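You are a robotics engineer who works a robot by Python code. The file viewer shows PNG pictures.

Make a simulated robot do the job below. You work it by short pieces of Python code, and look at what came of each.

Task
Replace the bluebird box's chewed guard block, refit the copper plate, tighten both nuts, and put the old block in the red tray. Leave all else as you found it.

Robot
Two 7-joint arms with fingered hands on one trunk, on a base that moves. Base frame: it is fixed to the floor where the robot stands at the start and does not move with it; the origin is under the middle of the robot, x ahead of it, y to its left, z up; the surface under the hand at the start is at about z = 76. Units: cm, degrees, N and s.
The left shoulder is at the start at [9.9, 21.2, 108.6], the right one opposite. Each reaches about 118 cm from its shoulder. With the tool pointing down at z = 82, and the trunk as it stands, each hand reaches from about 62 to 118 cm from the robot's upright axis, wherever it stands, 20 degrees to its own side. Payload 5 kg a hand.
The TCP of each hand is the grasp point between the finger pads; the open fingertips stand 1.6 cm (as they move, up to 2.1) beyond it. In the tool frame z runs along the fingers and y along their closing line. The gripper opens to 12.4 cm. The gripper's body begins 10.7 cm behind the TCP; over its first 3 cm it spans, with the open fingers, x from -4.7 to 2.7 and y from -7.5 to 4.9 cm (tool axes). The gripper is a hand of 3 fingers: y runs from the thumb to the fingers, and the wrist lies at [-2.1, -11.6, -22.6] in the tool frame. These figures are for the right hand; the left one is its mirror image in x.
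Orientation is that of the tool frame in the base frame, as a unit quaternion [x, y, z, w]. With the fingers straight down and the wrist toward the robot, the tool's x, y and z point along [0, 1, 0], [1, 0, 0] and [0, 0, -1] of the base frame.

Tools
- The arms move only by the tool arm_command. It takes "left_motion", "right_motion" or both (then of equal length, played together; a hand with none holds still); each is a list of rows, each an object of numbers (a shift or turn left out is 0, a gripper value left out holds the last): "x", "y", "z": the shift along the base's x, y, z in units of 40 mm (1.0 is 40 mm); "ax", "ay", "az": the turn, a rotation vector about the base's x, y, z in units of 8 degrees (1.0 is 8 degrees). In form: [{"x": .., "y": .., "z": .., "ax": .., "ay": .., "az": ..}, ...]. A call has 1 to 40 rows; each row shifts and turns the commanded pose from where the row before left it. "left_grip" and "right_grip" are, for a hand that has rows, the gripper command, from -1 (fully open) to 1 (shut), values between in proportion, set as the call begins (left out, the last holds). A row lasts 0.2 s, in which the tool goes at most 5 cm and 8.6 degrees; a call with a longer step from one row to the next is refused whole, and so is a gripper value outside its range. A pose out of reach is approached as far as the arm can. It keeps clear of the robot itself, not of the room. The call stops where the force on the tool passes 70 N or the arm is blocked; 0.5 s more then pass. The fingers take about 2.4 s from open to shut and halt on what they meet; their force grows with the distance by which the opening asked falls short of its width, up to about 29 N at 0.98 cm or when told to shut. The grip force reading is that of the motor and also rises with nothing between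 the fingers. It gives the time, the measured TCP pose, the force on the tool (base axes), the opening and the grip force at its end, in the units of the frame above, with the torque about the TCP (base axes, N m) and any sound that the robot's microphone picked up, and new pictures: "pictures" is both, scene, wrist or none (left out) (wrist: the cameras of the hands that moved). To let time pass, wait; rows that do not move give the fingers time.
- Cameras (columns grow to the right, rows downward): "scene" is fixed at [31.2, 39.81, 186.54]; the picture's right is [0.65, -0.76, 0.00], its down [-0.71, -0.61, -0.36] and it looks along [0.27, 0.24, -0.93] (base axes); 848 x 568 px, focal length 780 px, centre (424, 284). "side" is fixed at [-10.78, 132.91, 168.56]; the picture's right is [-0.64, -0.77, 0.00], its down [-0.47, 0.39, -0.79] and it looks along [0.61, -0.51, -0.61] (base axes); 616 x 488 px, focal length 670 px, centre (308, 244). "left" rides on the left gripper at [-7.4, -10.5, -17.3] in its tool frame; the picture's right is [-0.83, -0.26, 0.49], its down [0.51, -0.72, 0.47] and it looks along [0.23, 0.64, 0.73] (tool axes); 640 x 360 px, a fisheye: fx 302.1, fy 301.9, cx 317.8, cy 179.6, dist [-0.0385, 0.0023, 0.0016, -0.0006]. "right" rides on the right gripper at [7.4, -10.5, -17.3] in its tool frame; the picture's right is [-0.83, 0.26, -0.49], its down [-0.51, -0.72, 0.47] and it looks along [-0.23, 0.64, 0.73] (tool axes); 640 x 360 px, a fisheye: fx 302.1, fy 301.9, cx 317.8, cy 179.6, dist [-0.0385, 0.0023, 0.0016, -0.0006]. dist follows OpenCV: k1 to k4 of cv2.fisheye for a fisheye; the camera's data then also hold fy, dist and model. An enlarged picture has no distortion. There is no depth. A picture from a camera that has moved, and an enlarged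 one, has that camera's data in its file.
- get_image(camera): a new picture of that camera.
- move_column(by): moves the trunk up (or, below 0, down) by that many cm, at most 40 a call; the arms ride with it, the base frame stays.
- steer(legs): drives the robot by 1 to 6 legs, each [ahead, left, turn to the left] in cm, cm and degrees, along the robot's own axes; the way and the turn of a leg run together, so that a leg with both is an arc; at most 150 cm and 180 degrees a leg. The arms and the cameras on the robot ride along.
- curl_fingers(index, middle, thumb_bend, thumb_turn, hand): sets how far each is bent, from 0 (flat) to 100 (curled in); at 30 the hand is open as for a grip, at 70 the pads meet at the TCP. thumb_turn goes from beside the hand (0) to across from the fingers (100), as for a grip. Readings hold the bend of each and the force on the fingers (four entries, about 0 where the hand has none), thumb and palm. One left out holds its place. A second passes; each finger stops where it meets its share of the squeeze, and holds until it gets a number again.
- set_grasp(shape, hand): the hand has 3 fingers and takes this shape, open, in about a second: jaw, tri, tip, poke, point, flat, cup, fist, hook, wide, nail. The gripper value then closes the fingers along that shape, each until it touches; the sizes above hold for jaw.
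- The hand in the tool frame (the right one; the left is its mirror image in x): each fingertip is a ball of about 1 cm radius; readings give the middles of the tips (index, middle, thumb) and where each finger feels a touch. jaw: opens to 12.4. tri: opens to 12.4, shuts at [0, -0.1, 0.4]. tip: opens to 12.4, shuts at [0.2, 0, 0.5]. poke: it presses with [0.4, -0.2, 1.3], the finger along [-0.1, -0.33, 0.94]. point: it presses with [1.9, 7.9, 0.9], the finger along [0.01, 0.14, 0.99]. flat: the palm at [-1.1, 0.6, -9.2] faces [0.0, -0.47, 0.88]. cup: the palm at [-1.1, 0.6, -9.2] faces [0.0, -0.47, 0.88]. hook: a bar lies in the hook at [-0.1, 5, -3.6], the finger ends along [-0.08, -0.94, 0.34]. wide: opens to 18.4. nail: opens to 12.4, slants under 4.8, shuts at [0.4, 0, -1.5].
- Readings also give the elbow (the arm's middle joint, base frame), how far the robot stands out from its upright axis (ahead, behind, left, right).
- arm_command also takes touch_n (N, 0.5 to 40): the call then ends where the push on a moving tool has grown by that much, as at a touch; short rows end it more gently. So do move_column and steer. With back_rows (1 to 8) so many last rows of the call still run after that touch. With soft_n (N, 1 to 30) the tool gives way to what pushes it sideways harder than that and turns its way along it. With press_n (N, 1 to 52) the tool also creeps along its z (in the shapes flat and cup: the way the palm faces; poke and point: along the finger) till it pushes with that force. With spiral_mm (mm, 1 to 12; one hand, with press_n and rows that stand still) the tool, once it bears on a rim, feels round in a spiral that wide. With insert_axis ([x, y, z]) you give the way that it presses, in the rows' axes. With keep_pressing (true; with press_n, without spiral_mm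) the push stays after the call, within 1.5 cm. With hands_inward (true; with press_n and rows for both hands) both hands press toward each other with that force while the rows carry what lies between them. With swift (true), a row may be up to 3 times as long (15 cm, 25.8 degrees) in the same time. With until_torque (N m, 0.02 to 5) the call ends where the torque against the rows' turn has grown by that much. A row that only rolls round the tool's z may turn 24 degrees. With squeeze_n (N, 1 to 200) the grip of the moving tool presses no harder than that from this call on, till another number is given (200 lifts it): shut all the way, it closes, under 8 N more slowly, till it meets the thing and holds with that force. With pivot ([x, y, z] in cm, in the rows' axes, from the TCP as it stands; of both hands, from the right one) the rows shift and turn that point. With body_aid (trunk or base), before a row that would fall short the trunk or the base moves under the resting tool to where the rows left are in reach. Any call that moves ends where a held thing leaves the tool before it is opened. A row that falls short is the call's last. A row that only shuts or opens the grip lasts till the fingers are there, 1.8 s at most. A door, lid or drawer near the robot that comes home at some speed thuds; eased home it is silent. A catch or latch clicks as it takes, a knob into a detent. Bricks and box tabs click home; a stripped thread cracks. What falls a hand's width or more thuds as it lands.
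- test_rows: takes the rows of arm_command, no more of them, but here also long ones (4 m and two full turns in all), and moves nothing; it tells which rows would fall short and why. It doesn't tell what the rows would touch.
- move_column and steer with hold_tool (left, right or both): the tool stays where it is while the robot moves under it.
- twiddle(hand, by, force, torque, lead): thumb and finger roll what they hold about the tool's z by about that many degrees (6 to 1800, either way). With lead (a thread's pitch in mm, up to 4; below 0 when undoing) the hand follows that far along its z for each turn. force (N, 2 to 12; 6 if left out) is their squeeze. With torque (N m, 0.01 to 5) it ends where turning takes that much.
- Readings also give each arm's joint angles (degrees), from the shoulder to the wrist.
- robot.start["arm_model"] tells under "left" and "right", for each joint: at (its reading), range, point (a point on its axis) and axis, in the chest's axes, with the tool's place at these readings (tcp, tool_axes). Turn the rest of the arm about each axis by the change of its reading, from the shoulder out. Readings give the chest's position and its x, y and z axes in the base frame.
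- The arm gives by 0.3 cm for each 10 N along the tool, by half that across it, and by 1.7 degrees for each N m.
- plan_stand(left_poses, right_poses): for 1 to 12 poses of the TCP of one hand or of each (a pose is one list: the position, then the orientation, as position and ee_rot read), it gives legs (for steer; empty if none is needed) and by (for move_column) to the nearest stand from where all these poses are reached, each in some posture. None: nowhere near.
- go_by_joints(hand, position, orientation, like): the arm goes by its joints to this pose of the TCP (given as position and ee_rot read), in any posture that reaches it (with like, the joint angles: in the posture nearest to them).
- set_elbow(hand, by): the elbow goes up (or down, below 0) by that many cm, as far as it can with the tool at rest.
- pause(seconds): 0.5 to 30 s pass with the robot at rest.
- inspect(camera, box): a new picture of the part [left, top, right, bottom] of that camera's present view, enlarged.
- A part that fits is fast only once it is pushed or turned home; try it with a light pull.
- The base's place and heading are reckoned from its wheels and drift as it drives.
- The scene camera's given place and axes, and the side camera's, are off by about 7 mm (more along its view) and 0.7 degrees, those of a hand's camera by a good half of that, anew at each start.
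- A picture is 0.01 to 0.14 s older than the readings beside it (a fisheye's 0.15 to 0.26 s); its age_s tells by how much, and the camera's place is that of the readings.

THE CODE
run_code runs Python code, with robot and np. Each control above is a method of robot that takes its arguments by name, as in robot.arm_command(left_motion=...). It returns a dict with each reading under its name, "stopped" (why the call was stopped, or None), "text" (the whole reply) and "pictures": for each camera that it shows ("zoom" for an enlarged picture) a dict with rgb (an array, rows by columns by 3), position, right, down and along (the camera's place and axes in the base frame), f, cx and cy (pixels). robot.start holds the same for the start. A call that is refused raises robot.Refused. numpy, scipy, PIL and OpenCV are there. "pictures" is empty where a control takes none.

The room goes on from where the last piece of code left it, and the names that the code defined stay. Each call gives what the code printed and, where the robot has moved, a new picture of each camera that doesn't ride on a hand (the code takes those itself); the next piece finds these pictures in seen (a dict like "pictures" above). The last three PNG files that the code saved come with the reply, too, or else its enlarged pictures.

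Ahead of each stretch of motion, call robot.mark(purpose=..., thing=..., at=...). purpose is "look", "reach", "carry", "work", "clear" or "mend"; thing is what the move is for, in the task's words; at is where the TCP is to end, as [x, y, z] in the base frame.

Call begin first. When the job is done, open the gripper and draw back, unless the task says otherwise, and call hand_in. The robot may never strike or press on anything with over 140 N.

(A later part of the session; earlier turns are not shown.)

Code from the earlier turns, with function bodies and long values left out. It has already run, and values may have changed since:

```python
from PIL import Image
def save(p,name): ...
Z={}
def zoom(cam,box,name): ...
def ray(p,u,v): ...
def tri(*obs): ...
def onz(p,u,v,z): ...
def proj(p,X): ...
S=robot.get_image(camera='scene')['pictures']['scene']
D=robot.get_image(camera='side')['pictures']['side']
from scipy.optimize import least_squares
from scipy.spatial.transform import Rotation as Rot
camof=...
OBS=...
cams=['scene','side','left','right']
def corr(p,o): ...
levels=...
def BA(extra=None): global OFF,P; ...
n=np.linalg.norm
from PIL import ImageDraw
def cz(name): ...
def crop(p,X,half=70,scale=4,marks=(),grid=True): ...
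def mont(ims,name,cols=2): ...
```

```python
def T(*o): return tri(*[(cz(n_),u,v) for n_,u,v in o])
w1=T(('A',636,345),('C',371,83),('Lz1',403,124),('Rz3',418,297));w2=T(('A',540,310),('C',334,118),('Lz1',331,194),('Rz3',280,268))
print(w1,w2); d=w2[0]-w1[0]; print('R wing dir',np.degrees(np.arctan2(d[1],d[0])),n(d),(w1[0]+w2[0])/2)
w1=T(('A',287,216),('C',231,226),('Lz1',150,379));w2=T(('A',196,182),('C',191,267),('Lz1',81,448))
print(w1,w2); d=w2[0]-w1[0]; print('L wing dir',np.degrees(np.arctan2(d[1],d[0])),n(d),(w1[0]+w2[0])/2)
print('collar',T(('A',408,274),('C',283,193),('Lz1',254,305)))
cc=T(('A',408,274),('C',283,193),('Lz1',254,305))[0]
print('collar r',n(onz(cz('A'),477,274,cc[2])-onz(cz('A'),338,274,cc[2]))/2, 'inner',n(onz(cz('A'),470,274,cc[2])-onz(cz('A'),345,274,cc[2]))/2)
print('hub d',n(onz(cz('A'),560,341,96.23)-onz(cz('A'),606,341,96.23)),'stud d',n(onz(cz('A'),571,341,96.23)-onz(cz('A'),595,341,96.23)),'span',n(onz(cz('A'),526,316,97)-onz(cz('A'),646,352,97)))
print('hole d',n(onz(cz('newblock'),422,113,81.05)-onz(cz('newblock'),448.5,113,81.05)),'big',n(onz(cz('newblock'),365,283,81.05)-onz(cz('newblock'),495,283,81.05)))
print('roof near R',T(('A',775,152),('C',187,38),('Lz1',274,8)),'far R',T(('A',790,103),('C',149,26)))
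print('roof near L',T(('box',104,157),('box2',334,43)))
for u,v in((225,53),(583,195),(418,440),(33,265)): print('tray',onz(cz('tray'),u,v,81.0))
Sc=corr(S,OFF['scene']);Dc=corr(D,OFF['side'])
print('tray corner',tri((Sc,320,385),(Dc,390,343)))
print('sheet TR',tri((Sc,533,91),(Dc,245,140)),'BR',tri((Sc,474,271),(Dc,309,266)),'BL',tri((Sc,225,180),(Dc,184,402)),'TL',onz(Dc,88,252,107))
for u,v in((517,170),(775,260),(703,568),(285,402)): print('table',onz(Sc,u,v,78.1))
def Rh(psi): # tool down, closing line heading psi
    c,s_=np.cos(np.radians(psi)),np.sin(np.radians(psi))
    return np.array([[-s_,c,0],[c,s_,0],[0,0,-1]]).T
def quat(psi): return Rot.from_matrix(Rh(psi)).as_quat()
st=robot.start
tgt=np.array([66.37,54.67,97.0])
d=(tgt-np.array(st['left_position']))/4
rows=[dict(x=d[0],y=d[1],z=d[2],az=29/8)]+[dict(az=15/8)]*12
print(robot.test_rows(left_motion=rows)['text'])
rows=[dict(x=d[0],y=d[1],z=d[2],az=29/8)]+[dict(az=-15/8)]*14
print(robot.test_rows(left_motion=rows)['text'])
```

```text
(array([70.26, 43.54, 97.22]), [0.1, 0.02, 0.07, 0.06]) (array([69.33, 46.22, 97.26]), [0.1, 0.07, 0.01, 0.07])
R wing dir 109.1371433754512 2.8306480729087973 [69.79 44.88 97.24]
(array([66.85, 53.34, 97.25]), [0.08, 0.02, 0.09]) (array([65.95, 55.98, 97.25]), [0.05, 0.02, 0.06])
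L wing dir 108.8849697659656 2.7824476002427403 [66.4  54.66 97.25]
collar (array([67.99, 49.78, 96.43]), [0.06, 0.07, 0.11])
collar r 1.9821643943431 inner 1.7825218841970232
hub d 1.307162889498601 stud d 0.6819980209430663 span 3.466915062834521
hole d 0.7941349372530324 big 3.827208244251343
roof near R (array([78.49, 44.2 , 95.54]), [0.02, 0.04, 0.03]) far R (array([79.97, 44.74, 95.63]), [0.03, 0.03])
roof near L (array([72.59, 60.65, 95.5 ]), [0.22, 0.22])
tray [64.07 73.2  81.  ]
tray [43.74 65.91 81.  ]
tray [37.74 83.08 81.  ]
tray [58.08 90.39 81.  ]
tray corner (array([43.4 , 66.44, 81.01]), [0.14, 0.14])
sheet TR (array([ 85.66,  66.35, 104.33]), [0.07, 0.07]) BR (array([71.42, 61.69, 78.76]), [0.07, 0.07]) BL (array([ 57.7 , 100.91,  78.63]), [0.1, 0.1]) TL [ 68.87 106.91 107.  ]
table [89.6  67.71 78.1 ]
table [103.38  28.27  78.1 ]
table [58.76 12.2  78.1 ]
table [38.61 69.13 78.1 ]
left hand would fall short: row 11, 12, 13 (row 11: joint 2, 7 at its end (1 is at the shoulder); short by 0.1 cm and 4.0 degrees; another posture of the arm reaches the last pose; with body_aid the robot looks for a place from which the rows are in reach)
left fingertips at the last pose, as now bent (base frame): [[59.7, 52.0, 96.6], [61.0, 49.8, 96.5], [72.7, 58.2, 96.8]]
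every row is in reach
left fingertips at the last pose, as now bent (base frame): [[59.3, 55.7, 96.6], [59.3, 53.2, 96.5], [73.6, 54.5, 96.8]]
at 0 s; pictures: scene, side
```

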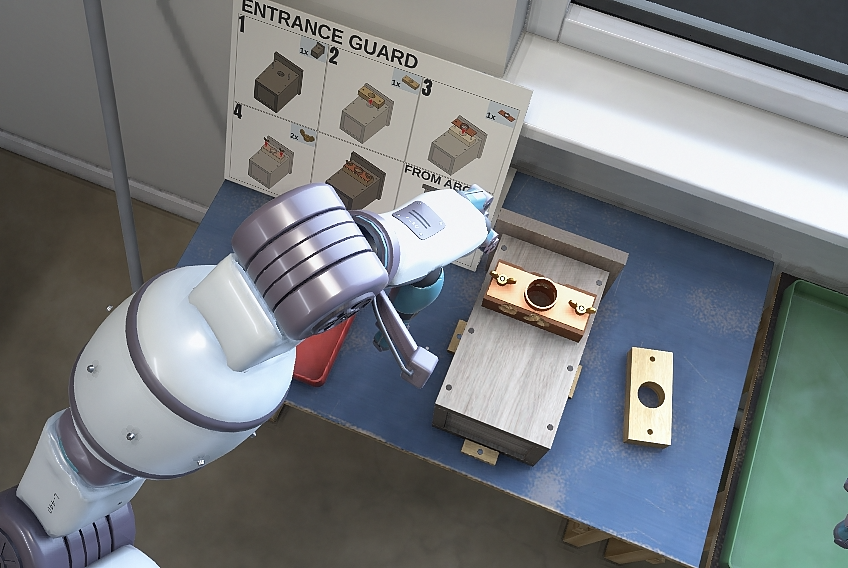

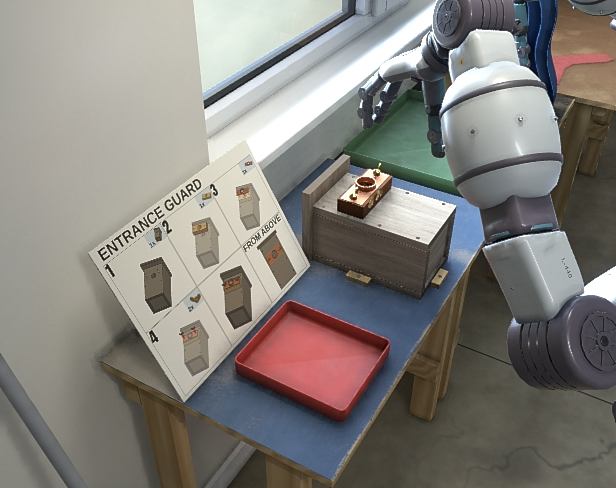

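```python
ST=dict(robot.start)
def upd(r):
    global ST
    ST={**ST,**{k:v for k,v in r.items() if k!='pictures'}}
    return r
def pos(h='left'): return np.array(ST[h+'_position'],float)
def ori(h='left'): return Rot.from_quat(ST[h+'_ee_rot'])
def head(h='left'):
    y=ori(h).as_matrix()[:,1]; return np.degrees(np.arctan2(y[1],y[0]))
def tips(h='left'): return pos(h)+ori(h).apply(np.array(ST[h+'_fingertips']))
def show(r,h='left',full=False):
    upd(r)
    if full: print(r['text']); return
    print('t',r.get('t'),'stop',r.get('stopped'),'pos',pos(h),'head %.1f'%head(h),'tilt',ori(h).as_matrix()[:2,2]*57.3,'F',r.get(h+'_wrist_force'),'T',r.get(h+'_torque'),'w',r.get(h+'_width'),'g',r.get(h+'_grasp_force'),'ff',r.get(h+'_finger forces'))
    extra=[l for l in r['text'].split('\n') if not l.startswith(('left_','right_','t:','trunk travel','robot x','stands out','chest '))]
    if extra: print('   ',extra)
def gv(w): return float(np.clip(1-2*w/12.4,-1,1))
def row(dp=(0,0,0),dr=(0,0,0)):
    return dict(x=float(dp[0]/4),y=float(dp[1]/4),z=float(dp[2]/4),ax=float(dr[0]/8),ay=float(dr[1]/8),az=float(dr[2]/8))
def path(p0,R0,wps,v=3.0,w=7.0,nmin=1,smooth=True):
    # wps: list of (pos, heading or Rotation); rounded polyline, eased
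    Ps=[np.array(p0,float)];Rs=[R0]
    for p,a in wps:
        Ps.append(np.array(p,float));Rs.append(a if isinstance(a,Rot) else Rot.from_matrix(Rh(a)))
    dP=[Ps[i+1]-Ps[i] for i in range(len(wps))];dR=[np.degrees((Rs[i+1]*Rs[i].inv()).as_rotvec()) for i in range(len(wps))]
    cost=np.array([max(n(a)/v,n(b)/w,1e-6) for a,b in zip(dP,dR)]);cum=np.r_[0,np.cumsum(cost)]
    N=max(nmin,int(np.ceil(cum[-1]+(1 if smooth and cum[-1]>1.5 else 0))))
    wt=np.ones(N)
    if smooth and N>=3: wt[0]=wt[-1]=.5
    ss=np.r_[0,np.cumsum(wt)]/wt.sum()*cum[-1]
    out=[];pp,rp=Ps[0],Rs[0]
    for s_ in ss[1:]:
        i=min(np.searchsorted(cum,s_,side='left')-1,len(wps)-1);i=max(i,0);f=(s_-cum[i])/cost[i]
        p=Ps[i]+dP[i]*f;r=Rot.from_rotvec(np.radians(dR[i]*f))*Rs[i]
        out.append(row(p-pp,np.degrees((r*rp.inv()).as_rotvec())));pp,rp=p,r
    return out
def go(wps,h='left',grip=None,v=3.0,w=7.0,nmin=1,still=0,**kw):
    rows=path(pos(h),ori(h),wps,v,w,nmin)+[row()]*still
    a={h+'_motion':rows}
    if grip is not None: a[h+'_grip']=grip
    r=robot.arm_command(**a,**kw); show(r,h); return r
def cmd(rows,h='left',grip=None,**kw):
    a={h+'_motion':rows}
    if grip is not None: a[h+'_grip']=grip
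    r=robot.arm_command(**a,**kw); show(r,h); return r
SL=P['studL'].copy();SR=P['studR'].copy()
robot.mark(purpose='reach',thing='left wing nut',at=[SL[0],SL[1],96.9])
r=robot.set_grasp(shape='tip',hand='left');show(r);print(r['left_fingertips'])
r=go([((SL[0]-1,SL[1],104),18),((SL[0],SL[1],100.5),19)],grip=gv(3.0),v=2.5,nmin=9,pictures='wrist')
print(r['text'])
save(r['pictures']['left'],'w.png')
```

```text
t 0.9 stop None pos [ 53.97  56.23 115.12] head -0.0 tilt [-0.08 -0.08] F [0.1, 0.6, 0.3] T [-0.02, 0.0, 0.02] w 11.89 g 0.1 ff [0.0, 0.1, 0.1, 0.0, 0.1, 0.0]
[[-0.13, 6.68, 0.41], [1.22, -0.39, -5.11], [0.06, -7.23, 0.18]]
t 3.2 stop None pos [ 66.41  54.71 100.5 ] head 19.0 tilt [0.04 0.25] F [1.0, 0.6, 0.8] T [0.01, 0.04, 0.03] w 2.72 g 0.0 ff [0.0, 0.0, 0.0, 0.1, 0.0, 0.0]
    ["left joints allow a turn about the tool's z of: [200.0, -150.0]"]
t: 3.2
left_position: [66.41, 54.71, 100.5]
left_ee_rot: [0.581, 0.814, 0.002, -0.001]
left_wrist_force: [1.0, 0.6, 0.8]
left_torque: [0.01, 0.04, 0.03]
left_width: 2.72
left_grasp_force: 0.0
left_shape: tip
left_bend: [59.0, 93.0, 61.0, 100.0]
left_finger forces: [0.0, 0.0, 0.0, 0.1, 0.0, 0.0]
left_fingertips: [[-0.23, 2.5, 0.61], [1.25, -0.39, -5.76], [-0.01, -2.6, 0.44]]
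left_joint angles: [25.4, 95.9, 24.9, 113.1, 74.6, -74.2, 46.0]
left_elbow: [14.26, 68.68, 114.06]
right_position: [68.25, 12.94, 113.75]
right_ee_rot: [0.707, 0.707, 0.001, 0.0]
right_wrist_force: [0.0, 0.0, 0.0]
right_torque: [0.02, 0.01, 0.05]
right_width: 12.4
right_grasp_force: 0.0
right_shape: jaw
right_bend: [30.0, 30.0, 30.0, 97.0]
right_finger forces: [0.1, 0.0, 0.0, 0.0, 0.0, 0.0]
right_fingertips: [[0.9, 7.12, 0.32], [-1.54, 7.21, 0.54], [0.02, -7.2, 0.2]]
right_joint angles: [131.9, 11.9, -61.0, 102.9, 62.1, -115.2, 76.6]
right_elbow: [56.93, -27.83, 115.24]
left joints allow a turn about the tool's z of: [200.0, -150.0]
trunk travel left (down, up): [-27.5, 28.8]
robot x, y, heading: [-0.2, 0.0, 0.2]
stands out: [77.7, 29.7, 76.7, 35.9]
chest position: [8.29, -0.01, 109.85]
chest axes: [[0.8074, 0.0001, -0.59], [0.0, 1.0, 0.0002], [0.59, -0.0002, 0.8074]]
at 3 s; pictures: scene, side, w.png
```

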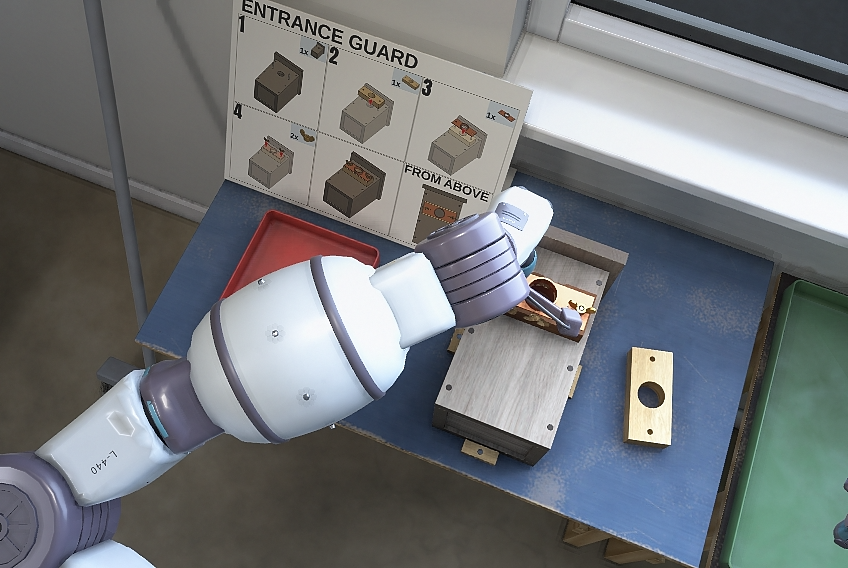

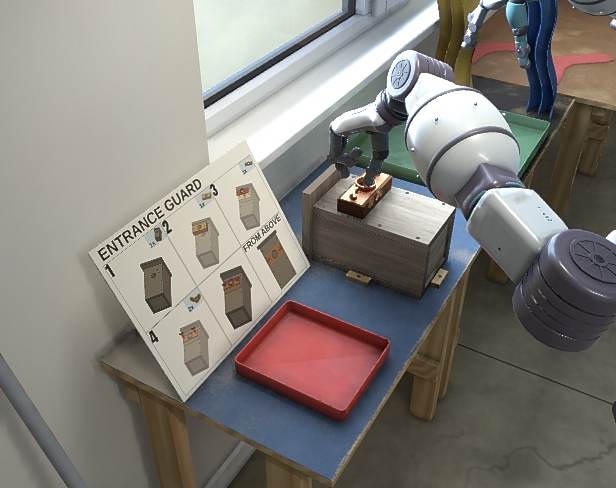

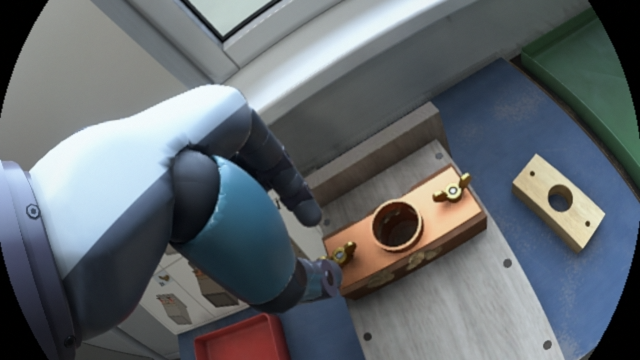

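```python
def zm(cam,box,name):
    p=zoom(cam,box,name);camof[name]=cam;return cz(name)
def draw(name,marks,out=None,col=(255,0,255)):
    p=cz(name);im=Image.fromarray(np.asarray(p['rgb']).astype(np.uint8));d=ImageDraw.Draw(im)
    for m in marks:
        q=proj(p,m);d.ellipse([q[0]-1.5,q[1]-1.5,q[0]+1.5,q[1]+1.5],fill=col)
    im.save(out or name+'.png');return im
def ball(name,im,X,r=1.0,col=(0,255,0)):
    p=cz(name);q=proj(p,X);rr=p['f']*r/((np.array(X)-p['position'])@p['along'])
    ImageDraw.Draw(im).ellipse([q[0]-rr,q[1]-rr,q[0]+rr,q[1]+rr],outline=col)
zm('left',[280,190,400,310],'L1a');zm('left',[400,140,520,280],'L1b');zm('side',[320,135,410,225],'D1')
for nm in('L1a','L1b','D1'):
    im=draw(nm,P.values())
    for t in tips(): ball(nm,im,t)
    im.save(nm+'.png')
```

```text
at 3 s; pictures: L1a.png, L1b.png, D1.png
```

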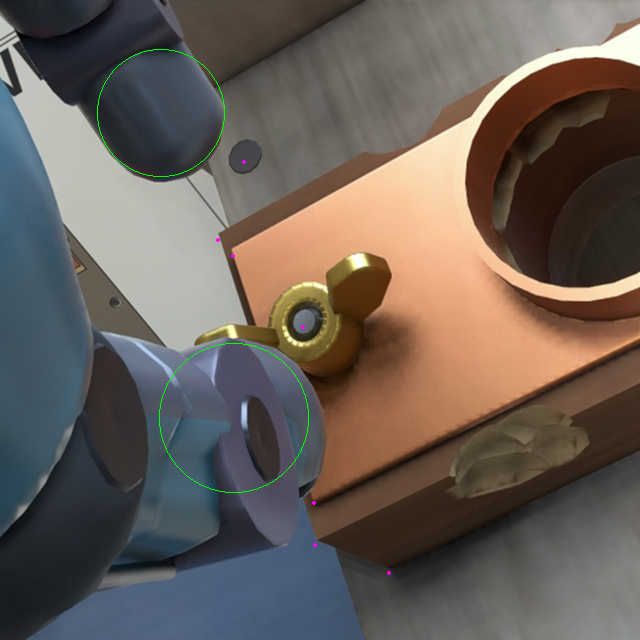

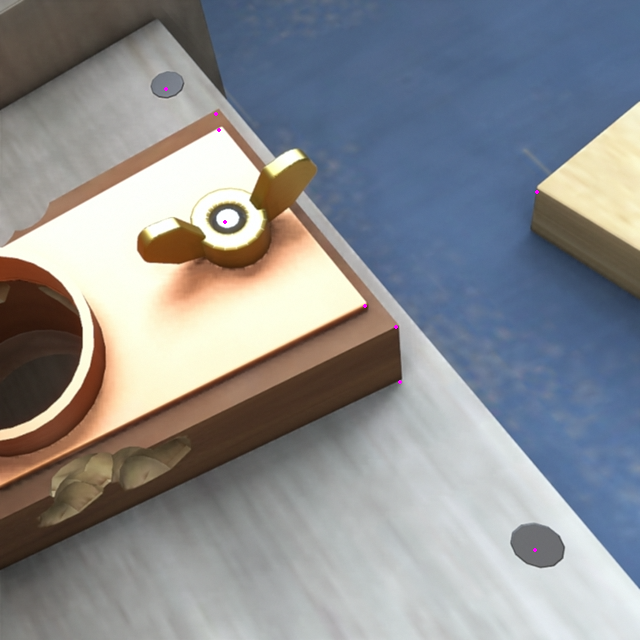

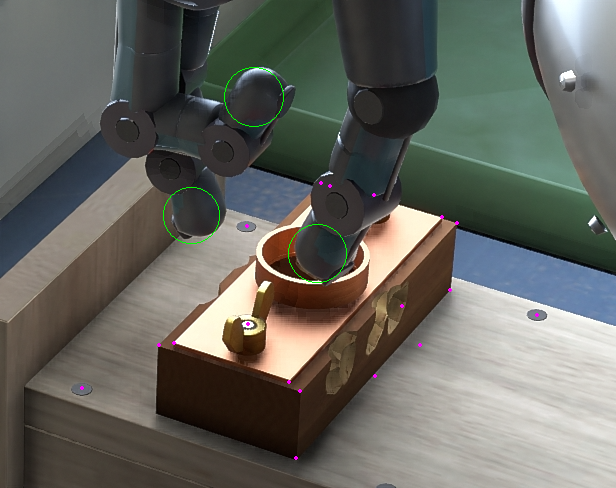

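```python
def addobs(nm,d):
    for k,(u,v) in d.items(): OBS.setdefault(k,[]).append((nm,u,v))
addobs('L1a',dict(studL=(304,320),nailFL=(245,157),bFL=(219,232),pFL=(234,248),pNL=(315,496),bNL=(317,540)))
addobs('L1b',dict(studR=(226,216),nailFR=(167,85),bFR=(217,109),pFR=(220,127),pNR=(367,302),bNR=(399,324),bNRb=(401,380),nailR2=(537,545),nbFL=(538,188)))
tp=tips()
KNOWN=[('D1',tp[0],196,210,3),('D1',tp[2],322,250,3),('D1',tp[1],256,94,3),('L1a',tp[0],157,114,8)]
def BA():
    global OFF,P,VOFF
    names=list(OBS);used=set(n_ for k in names for n_,_,_ in OBS[k])|set(k[0] for k in KNOWN)
    key=lambda n_: (camof[n_],)+tuple(np.round(Z[n_]['position'],1))
    views=sorted(set(key(n_) for n_ in used if camof[n_] in('left','right')))
    nv=len(views);b=24+6*nv
    x0=np.concatenate([OFF[c] for c in cams]+[np.zeros(6*nv)]+[P[k] if k in P else tri(*[(cz(n_),u,v) for n_,u,v in OBS[k]])[0] for k in names])
    def res(x):
        off={c:x[6*i:6*i+6] for i,c in enumerate(cams)}
        vo={v_:x[24+6*i:30+6*i] for i,v_ in enumerate(views)}
        Q={n_:corr(Z[n_],off[camof[n_]]+vo.get(key(n_),0)) for n_ in used}
        Pp={k:x[b+3*i:b+3+3*i] for i,k in enumerate(names)}
        r=[]
        for k in names:
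            for n_,u,v in OBS[k]: r+=list((proj(Q[n_],Pp[k])-[u,v])/1.2)
        for n_,X,u,v,s_ in KNOWN: r+=list((proj(Q[n_],X)-[u,v])/s_)
        for c in cams:
            s=np.array([.45,.45,.8,.45,.45,.45])*(1 if c in('scene','side') else .55)
            r+=list(off[c]/s)
        for v_ in views: r+=list(vo[v_]/np.array([.04,.04,.04,.1,.1,.1]))
        for l in levels:
            z=np.array([Pp[k][2] for k in l]); r+=list((z-z.mean())/.02)
        return np.array(r)
    s=least_squares(res,x0,loss='soft_l1',f_scale=2)
    OFF={c:s.x[6*i:6*i+6] for i,c in enumerate(cams)}
    P={k:s.x[b+3*i:b+3+3*i] for i,k in enumerate(names)}
    cov=np.linalg.inv(s.jac.T@s.jac)
    print('rms',np.sqrt(np.mean(s.fun**2)),'sd studL',np.sqrt(np.diag(cov))[b:b+3])
    for c in cams: print(c,OFF[c])
    print('view offs',s.x[24:b].reshape(-1,6))
BA()
for k in('studL','studR','pNL','pNR','bNL','bNLb','nailL2','nbHF','nbHN','nbNLb'): print(k,P[k])
```

```text
rms 0.523426622400012 sd studL [0.09 0.08 0.1 ]
scene [ 0.26  0.42 -0.07  0.52  1.02 -0.31]
side [0.25 0.39 0.12 0.12 0.45 0.13]
left [ 0.04  0.2   0.72 -0.24  0.07  0.07]
right [ 0.09 -0.27 -0.18  0.04  0.05  0.31]
view offs [[-0.   -0.01 -0.    0.03 -0.    0.04]
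 [ 0.01  0.01  0.01 -0.07  0.01 -0.03]
 [ 0.   -0.01 -0.    0.01  0.01  0.04]]
studL [66.54 54.7  96.02]
studR [69.92 44.89 96.03]
pNL [63.98 55.06 95.  ]
pNR [68.08 43.   95.13]
bNL [63.34 55.08 94.94]
bNLb [63.36 55.06 92.01]
nailL2 [59.92 53.96 91.96]
nbHF [76.89 33.69 80.82]
nbHN [68.15 28.08 80.82]
nbNLb [65.44 29.71 77.92]
at 3 s; pictures: none, as the robot has not moved
```

```python
SL=P['studL'].copy();SR=P['studR'].copy()
MID=np.array([-0.12,-0.03,0.0])
def tcp_for(xy,z,psi,mid=None):
    m=Rh(psi)@(MID if mid is None else mid); return np.array([xy[0]-m[0],xy[1]-m[1],z])
t=tcp_for(SL,96.7,19)
robot.mark(purpose='reach',thing='left wing nut',at=list(t))
r=go([(t,19)],v=1.2,grip=gv(2.6),touch_n=4)
r=cmd([row()]*3,grip=1,squeeze_n=12)
print(r['left_fingertips'],r['left_bend'])
def look(X=None,tag='v',half=45,side=True,sh=35):
    X=pos()+[0,0,-.5] if X is None else np.array(X)
    ims=[]
    # fisheye pixel of X
    M=ori().as_matrix();c=pos()+M@np.array([-7.4,-10.5,-17.3]);d=M.T@(X-c)
    cam=np.array([[-0.83,-0.26,0.49],[0.51,-0.72,0.47],[0.23,0.64,0.73]])@d
    th=np.arctan2(n(cam[:2]),cam[2]);q=np.array([317.8,179.6])+302*th*(1-.0385*th*th)*cam[:2]/n(cam[:2])
    u,v=int(np.clip(q[0],half,640-half)),int(np.clip(q[1],half,360-half))
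    zm('left',[u-half,v-half,u+half,v+half],tag+'L')
    if side:
        q=proj(corr(D,OFF['side']),X);u,v=int(q[0]),int(q[1])
        zm('side',[u-int(sh*1.26),v-sh,u+int(sh*1.26),v+sh],tag+'D')
look(tag='g1')
```

```text
t 5.1 stop None pos [66.43 54.89 96.7 ] head 19.0 tilt [0.13 0.19] F [-0.2, -0.2, 0.2] T [-0.03, -0.05, -0.02] w 2.47 g 0.1 ff [0.0, 0.0, 0.1, 0.0, 0.1, 0.0]
    ["left joints allow a turn about the tool's z of: [200.0, -150.0]"]
t 6.8 stop None pos [66.49 54.69 96.84] head 19.0 tilt [-0.23 -0.12] F [-1.8, -1.8, 3.6] T [-0.01, 0.01, -0.02] w 0.96 g 4.9 ff [0.5, 0.0, 0.1, 0.0, 4.6, 0.1]
    ["left joints allow a turn about the tool's z of: [200.0, -150.0]"]
[[-0.38, 1.44, 0.44], [1.36, -0.55, -6.13], [-0.04, -0.77, 0.28]] [67.0, 95.0, 72.0, 100.0]
at 7 s; pictures: scene, side, g1L.png, g1D.png
```

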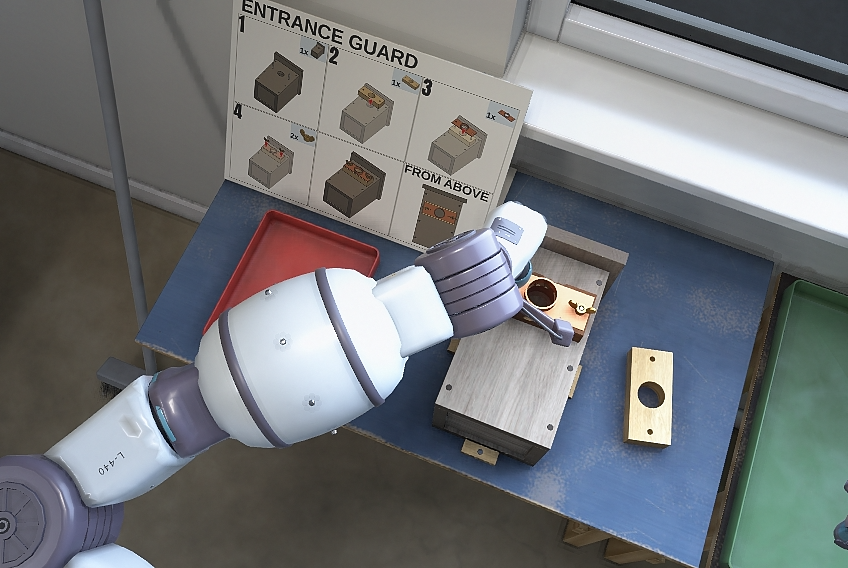

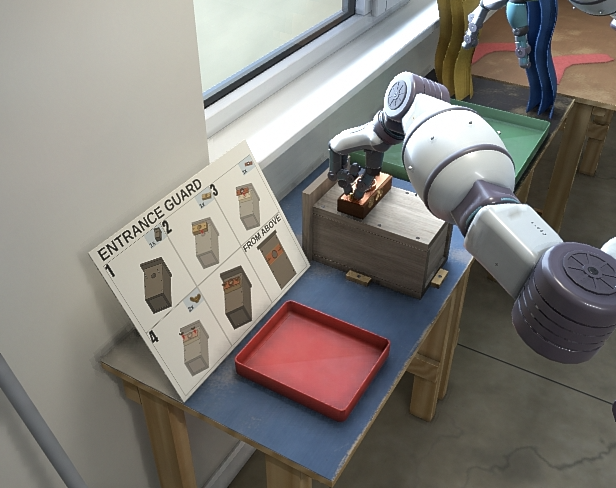

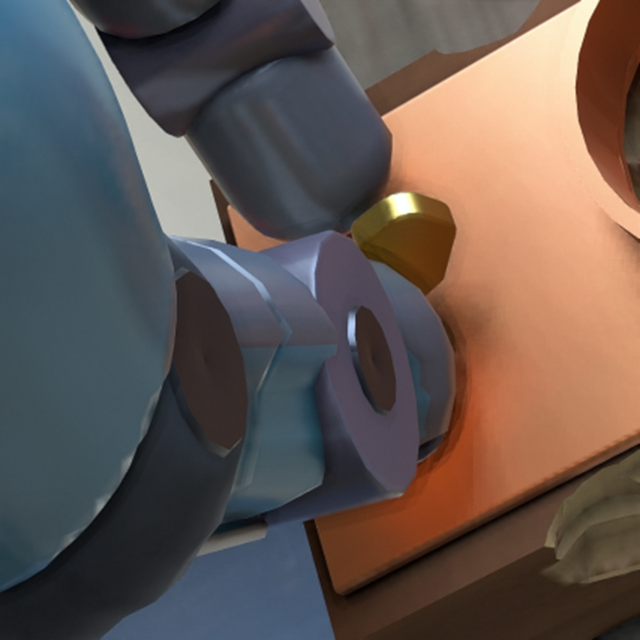

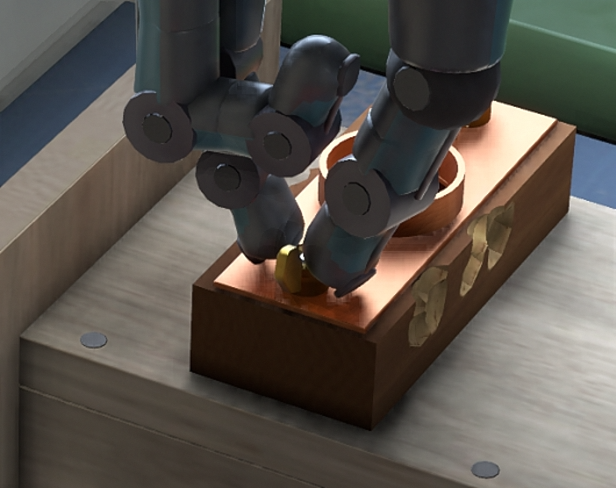

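```python
print(r['text'])
print(tips())
ims=[]
for nm in('g1L','g1D'):
    im=draw(nm,[SL,P['pNL'],P['pFL']],out='tmp.png')
    for t_ in tips(): ball(nm,im,t_)
    im.save(nm+'.png')
zm('side',[337,182,367,206],'g1D2')
```

```text
t: 6.8
left_position: [66.49, 54.69, 96.84]
left_ee_rot: [0.581, 0.814, -0.002, -0.001]
left_wrist_force: [-1.8, -1.8, 3.6]
left_mean force: [-0.67, -0.19, 3.04]
left_torque: [-0.01, 0.01, -0.02]
left_width: 0.96
left_grasp_force: 4.9
left_shape: tip
left_bend: [67.0, 95.0, 72.0, 100.0]
left_finger forces: [0.5, 0.0, 0.1, 0.0, 4.6, 0.1]
left_fingertips: [[-0.38, 1.44, 0.44], [1.36, -0.55, -6.13], [-0.04, -0.77, 0.28]]
left_touch: [[0.02, 0.88, 0.65], -, [0.02, -0.48, 0.75]]
left_joint angles: [24.0, 94.0, 23.1, 114.0, 71.8, -72.2, 46.9]
left_elbow: [14.05, 69.01, 112.41]
right_position: [68.21, 12.92, 113.78]
right_ee_rot: [0.707, 0.707, 0.001, 0.0]
right_wrist_force: [-0.7, 0.2, -0.6]
right_mean force: [0.03, -0.03, 0.05]
right_torque: [0.01, 0.0, 0.0]
right_width: 12.4
right_grasp_force: 0.0
right_shape: jaw
right_bend: [30.0, 30.0, 30.0, 97.0]
right_finger forces: [0.0, 0.0, 0.1, 0.0, 0.0, 0.1]
right_fingertips: [[0.9, 7.12, 0.32], [-1.54, 7.21, 0.54], [0.02, -7.2, 0.2]]
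right_joint angles: [131.9, 11.9, -61.0, 102.9, 62.1, -115.2, 76.6]
right_elbow: [56.93, -27.83, 115.24]
left joints allow a turn about the tool's z of: [200.0, -150.0]
trunk travel left (down, up): [-27.5, 28.8]
robot x, y, heading: [-0.2, 0.0, 0.2]
stands out: [77.7, 29.7, 76.8, 35.9]
chest position: [8.25, -0.03, 109.85]
chest axes: [[0.8076, 0.0002, -0.5897], [0.0, 1.0, 0.0003], [0.5897, -0.0003, 0.8076]]
[[ 67.97  54.8   96.39]
 [ 65.55  55.81 102.97]
 [ 65.77  54.4   96.56]]
at 7 s; pictures: tmp.png, g1D.png, g1D2.png
```

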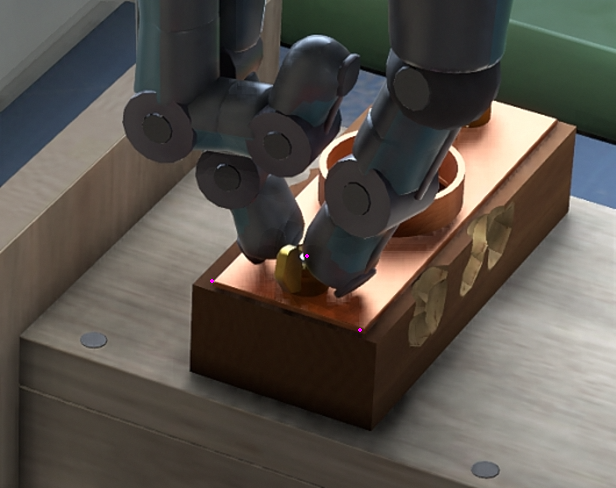

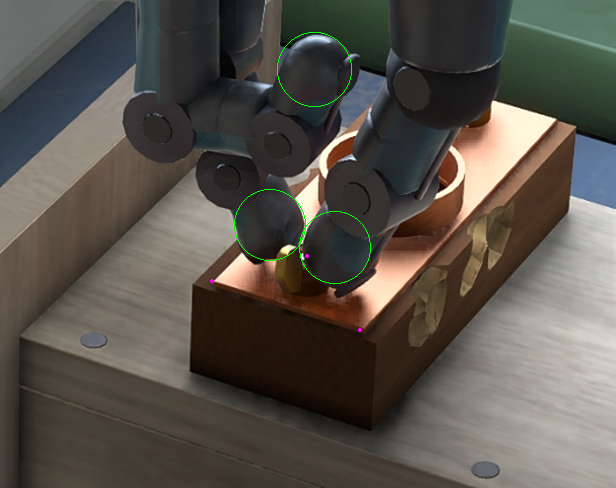

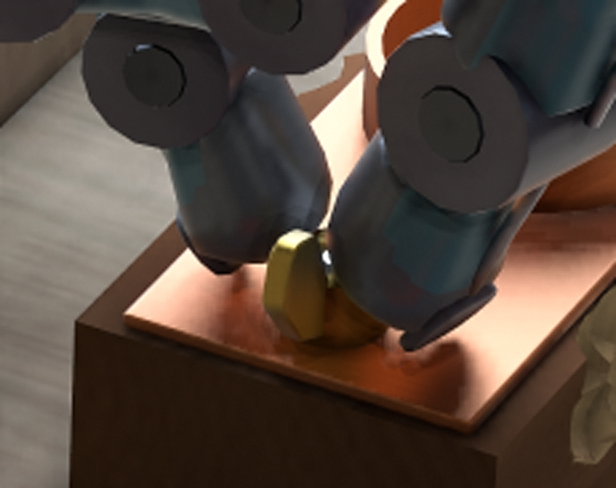

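```python
def onplane(p,u,v,X0,N):
    o,d=ray(p,u,v);return o+d*((np.array(X0)-o)@N)/(d@N)
M=ori().as_matrix()
for nm,(u,v),x in(('thumb nail',(407,347),0),('index nail',(225,272),-.35)):
    X=onplane(cz('g1D2'),u,v,pos()+M[:,0]*x,M[:,0]);print(nm,X,M.T@(X-pos()))
SL=np.array([66.60,54.73,96.05])
robot.mark(purpose='work',thing='left wing nut',at=[SL[0],SL[1],96.8])
def piv(X,h='left'):
    d=np.array(X)-pos(h); return [float(d[0]),float(d[1]),0.0]
for k in range(3):
    r=cmd([row(dr=(0,0,4))]*3,pivot=piv(SL),until_torque=0.8)
    print(r['left_fingertips'],r.get('left_touch'))
look(tag='g2')
```

```text
thumb nail [65.6  54.38 95.03] [-0.   -0.93  1.81]
index nail [68.27 54.93 95.01] [-0.35  1.77  1.82]
t 7.8 stop None pos [66.59 54.75 96.88] head 30.9 tilt [ 0.5  -0.28] F [-1.4, -0.3, 5.4] T [-0.04, 0.03, 0.01] w 1.0 g 4.7 ff [1.3, 0.0, 0.0, 0.1, 5.2, 0.1]
    ["left joints allow a turn about the tool's z of: [210.0, -140.0]"]
[[-0.32, 1.36, 0.42], [1.29, -0.43, -6.39], [-0.02, -0.34, 0.25]] [[-0.02, 0.76, 0.78], None, [-0.06, -0.36, 0.79]]
t 8.7 stop None pos [66.59 54.76 96.89] head 42.8 tilt [ 0.36 -0.03] F [-0.2, 0.1, 6.2] T [0.01, 0.0, -0.03] w 0.95 g 5.1 ff [2.1, 0.0, 0.0, 0.0, 4.6, 0.1]
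    ["left joints allow a turn about the tool's z of: [230.0, -130.0]"]
[[-0.32, 1.36, 0.42], [1.29, -0.43, -6.39], [0.07, -0.42, 0.19]] [[-0.12, 0.74, 0.81], None, [-0.05, -0.37, 0.81]]
t 9.8 stop None pos [66.54 54.79 96.88] head 54.8 tilt [ 0.15 -0.29] F [-0.3, 1.6, 5.1] T [-0.03, -0.02, -0.04] w 0.95 g 5.0 ff [2.2, 0.1, 0.0, 0.0, 5.8, 0.0]
    ["left joints allow a turn about the tool's z of: [240.0, -120.0]"]
[[-0.32, 1.36, 0.42], [1.29, -0.43, -6.39], [0.12, -0.27, 0.14]] [[-0.1, 0.81, 0.87], None, [-0.27, -0.34, 0.38]]
at 10 s; pictures: scene, side, g2L.png, g2D.png
```

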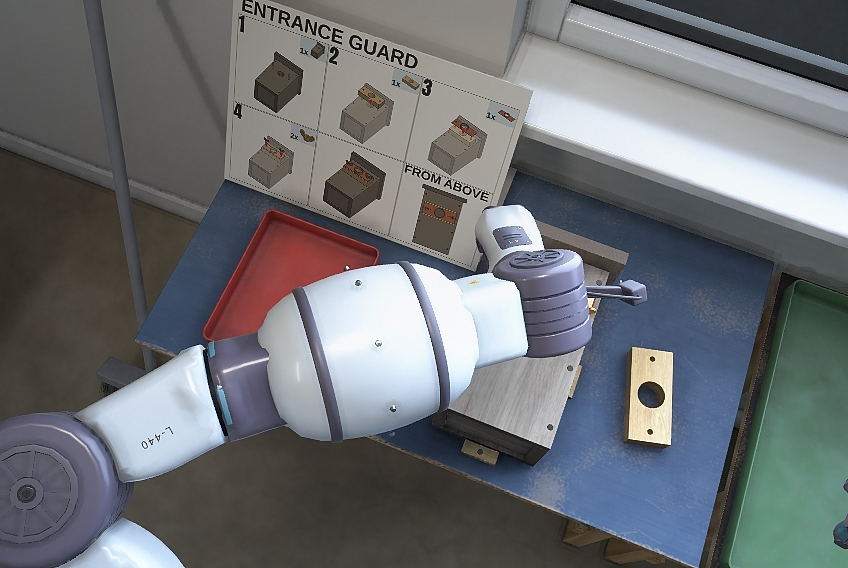

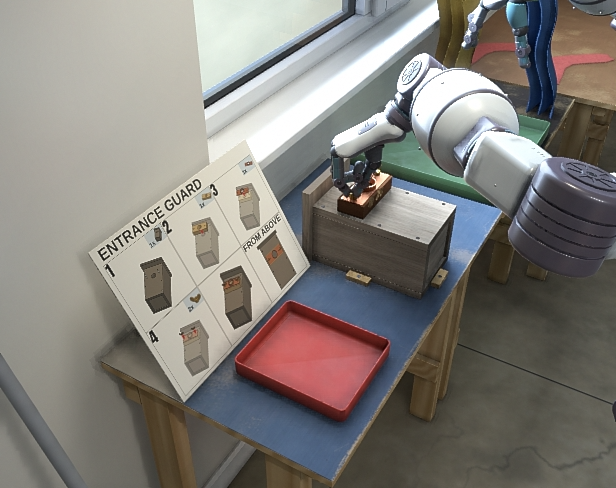

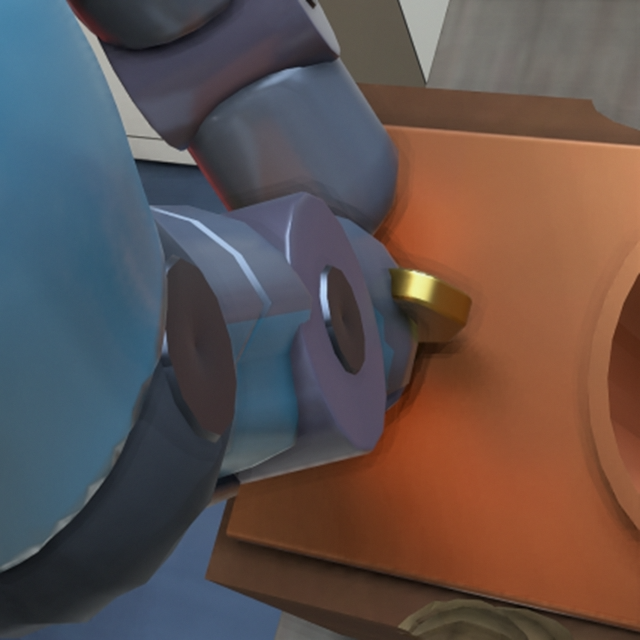

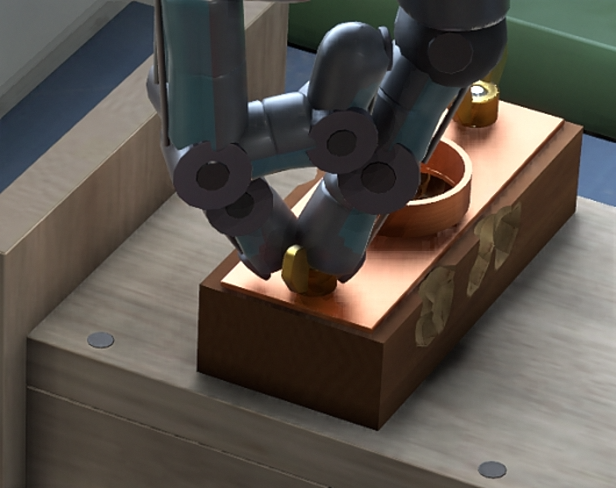

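```python
SL=np.array([66.58,54.72,96.05])
t=tcp_for(SL,96.95,60)
r=go([(t,60)],grip=gv(1.3),nmin=2,still=2,squeeze_n=200)
print(r['left_fingertips'],r.get('left_touch'))
for k in range(4):
    r=cmd([row(dr=(0,0,4))]*2,pivot=piv(SL),until_torque=0.8)
    print(r['left_fingertips'],r.get('left_touch'))
look(tag='g2')
```

```text
t 12.0 stop None pos [66.61 54.73 96.9 ] head 60.1 tilt [ 0.11 -0.03] F [0.3, 1.3, 4.3] T [-0.08, 0.05, 0.0] w 1.17 g 0.1 ff [0.0, 0.0, 0.1, 0.0, 0.0, 0.0]
    ["left joints allow a turn about the tool's z of: [240.0, -110.0]"]
[[-0.21, 1.54, 0.58], [1.27, -0.39, -5.7], [-0.07, -2.81, 0.57]] None
t 12.8 stop None pos [66.42 54.76 96.88] head 68.0 tilt [0. 0.] F [-0.4, 0.7, 1.7] T [0.0, -0.03, 0.03] w 1.25 g 0.2 ff [0.1, 0.0, 0.1, 0.0, 0.1, 0.0]
    ["left joints allow a turn about the tool's z of: [250.0, -100.0]"]
[[-0.21, 1.54, 0.58], [1.27, -0.39, -5.7], [0.09, -1.75, 0.42]] None
t 13.6 stop None pos [66.42 54.71 96.88] head 76.0 tilt [0.17 0.44] F [0.0, 1.2, 2.4] T [-0.02, 0.0, -0.03] w 1.25 g 0.0 ff [0.1, 0.0, 0.1, 0.0, 0.0, 0.0]
    ["left joints allow a turn about the tool's z of: [260.0, -90.0]"]
[[-0.21, 1.54, 0.58], [1.27, -0.39, -5.7], [0.09, -1.75, 0.42]] None
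t 14.2 stop None pos [66.47 54.71 96.83] head 84.0 tilt [0.25 0.33] F [0.0, 1.1, 2.2] T [-0.05, -0.03, 0.0] w 1.25 g 0.0 ff [0.0, 0.1, 0.0, 0.1, 0.0, 0.0]
    ["left joints allow a turn about the tool's z of: [270.0, -90.0]"]
[[-0.21, 1.54, 0.58], [1.27, -0.39, -5.7], [0.09, -1.75, 0.42]] None
t 15.2 stop None pos [66.53 54.62 96.91] head 92.3 tilt [-0.23  0.22] F [-0.7, 1.3, 4.1] T [0.12, -0.01, -0.01] w 1.25 g 0.1 ff [0.1, 0.0, 0.0, 0.0, 0.1, 0.0]
    ["left joints allow a turn about the tool's z of: [270.0, -80.0]"]
[[-0.13, 1.72, 0.58], [1.22, -0.32, -5.54], [-0.02, -1.79, 0.42]] None
at 15 s; pictures: scene, side, g2L.png, g2D.png
```

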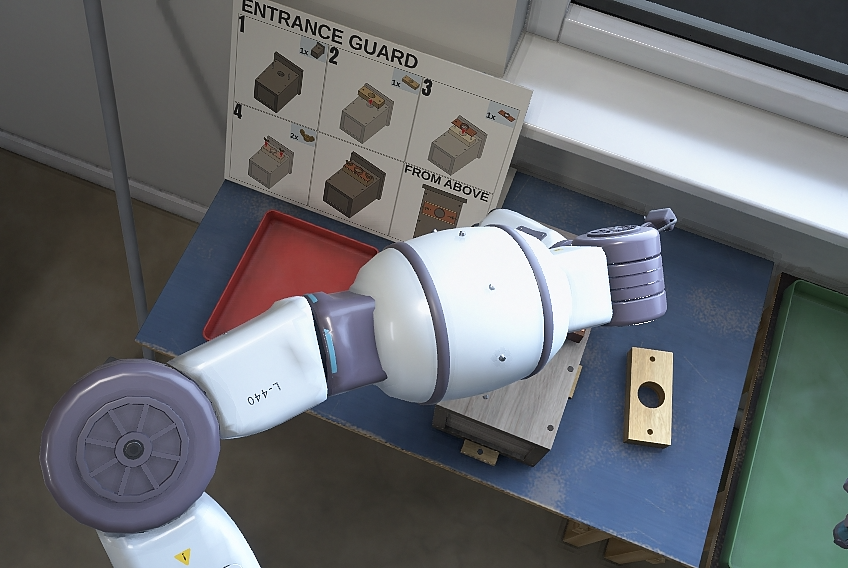

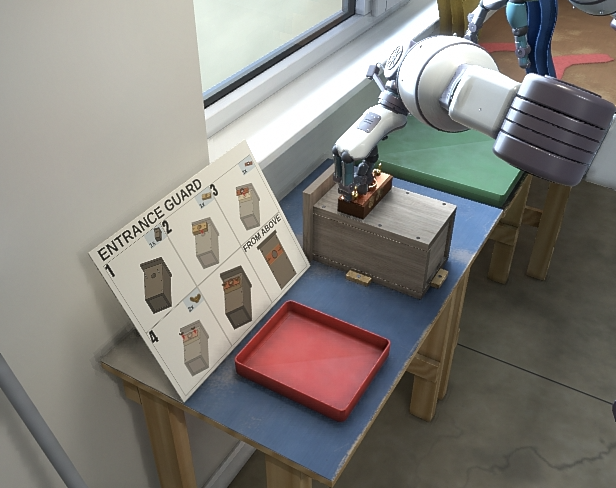

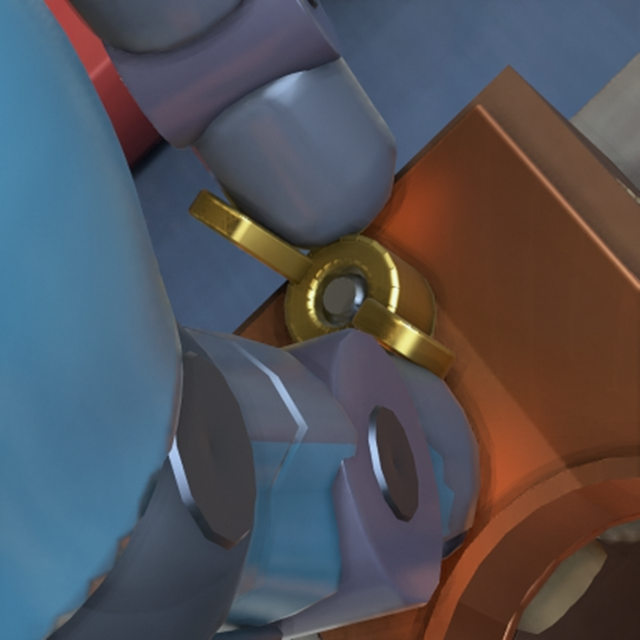

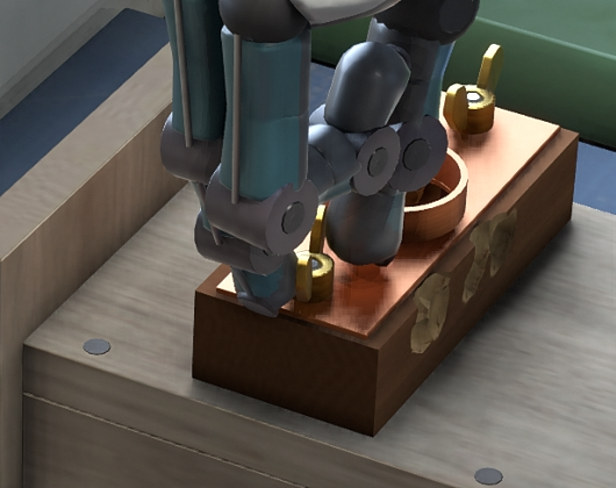

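```python
ZP=95.07
WING=[(0.5,0.96),(0.95,1.85),(1.4,2.05),(1.68,1.88),(1.75,1.35),(1.25,0.65),(0.68,0.3)]
def nutlines(c,ang,R=None):
    R=(R or Rot.identity())*Rot.from_euler('z',ang,degrees=True);c=np.array(c,float);Ls=[]
    a=np.linspace(0,2*np.pi,33)
    Ls.append(np.c_[.66*np.cos(a),.66*np.sin(a),.96+0*a]);Ls.append(np.c_[.72*np.cos(a),.72*np.sin(a),0*a])
    for s_ in(1,-1):
        for y in(.14,-.14): Ls.append(np.array([(s_*x,y,z) for x,z in WING]))
    return [R.apply(L)+c for L in Ls]
def over(name,lines,marks=(),col=(0,255,0)):
    p=cz(name);im=Image.fromarray(np.asarray(p['rgb']).astype(np.uint8));d=ImageDraw.Draw(im)
    for L in lines: d.line([tuple(proj(p,x)) for x in L],fill=col)
    for m in marks:
        q=proj(p,m);d.ellipse([q[0]-1.5,q[1]-1.5,q[0]+1.5,q[1]+1.5],fill=(255,0,255))
    return im
p=cz('g2L')
a=onz(p,207,200,97.1);b=onz(p,405,330,97.1);print(a,b,np.degrees(np.arctan2(*(a-b)[1::-1])),(a+b)/2,onz(p,341,295,96.03))
over('g2L',nutlines([66.54,54.7,ZP],125),P.values()).save('a.png')
over('g2D',nutlines([66.54,54.7,ZP],125)+nutlines([*SR[:2],ZP],109),P.values()).save('b.png')
mont([over(nm,nutlines([66.54,54.7,ZP],109)+nutlines([*SR[:2],ZP],109)) for nm in('L1a','L1b')],'c.png')
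```

```text
[65.89 55.65 97.1 ] [67.63 53.27 97.1 ] 126.3987422762123 [66.76 54.46 97.1 ] [66.62 54.53 96.03]
at 15 s; pictures: a.png, b.png, c.png
```

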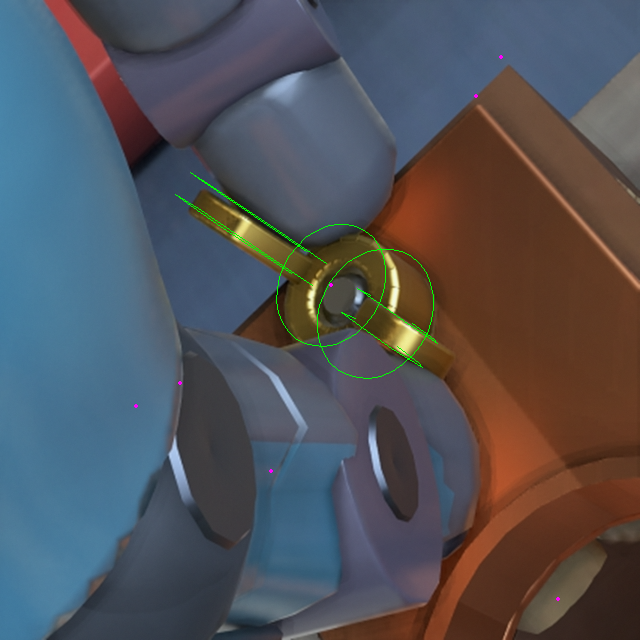

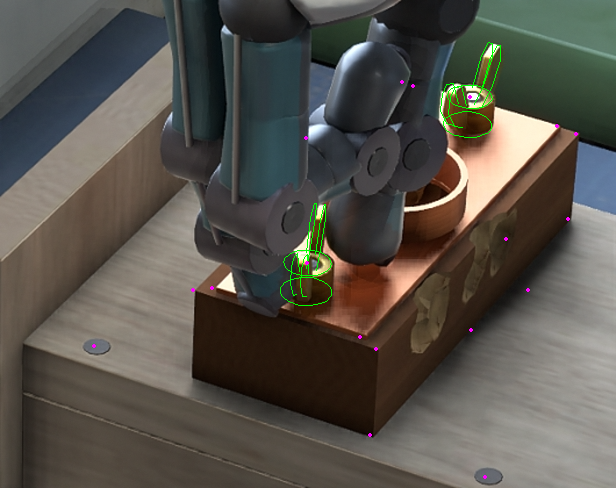

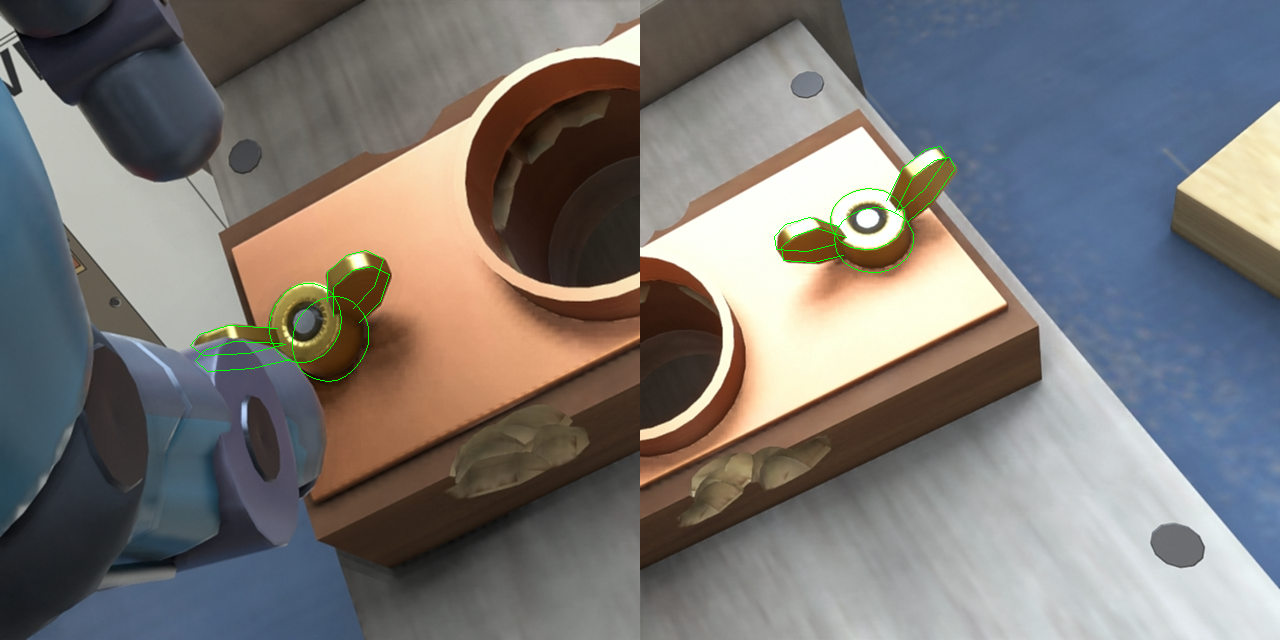

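```python
import cv2
def shift(nameA,box,cam,pts,hw=14):
    p=robot.inspect(camera=cam,box=box)['pictures']['zoom']
    g0=cv2.cvtColor(np.asarray(Z[nameA]['rgb']).astype(np.uint8),cv2.COLOR_RGB2GRAY).astype(np.float32);g1=cv2.cvtColor(np.asarray(p['rgb']).astype(np.uint8),cv2.COLOR_RGB2GRAY).astype(np.float32)
    for u,v in pts:
        t_=g0[v-hw:v+hw+1,u-hw:u+hw+1];w_=g1[v-hw-7:v+hw+8,u-hw-7:u+hw+8]
        m=cv2.matchTemplate(w_,t_,cv2.TM_CCOEFF_NORMED);j,i=np.unravel_index(m.argmax(),m.shape)
        f=lambda a,b,c:.5*(a-c)/(a-2*b+c)
        if 0<i<14 and 0<j<14: print((u,v),round(i-7+f(*m[j,i-1:i+2]),2),round(j-7+f(*m[j-1:j+2,i]),2),round(float(m.max()),2))
        else: print((u,v),'far')
shift('C',[320,150,420,230],'side',[(23,346),(365,460),(535,263),(353,128),(265,420),(254,337)])
addobs('g2L',dict(studL=(341,295),pFL=(479,104),bFL=(511,66)))
zm('left',[400,120,540,260],'g2M');draw('g2M',P.values())
```

```text
(23, 346) 2.72 -0.35 0.91
(365, 460) 2.81 -0.27 0.96
(535, 263) 2.72 -0.27 0.96
(353, 128) 2.57 -0.38 0.92
(265, 420) 2.75 -0.37 0.99
(254, 337) 4.04 0.24 0.93
at 15 s; pictures: g2M.png
```

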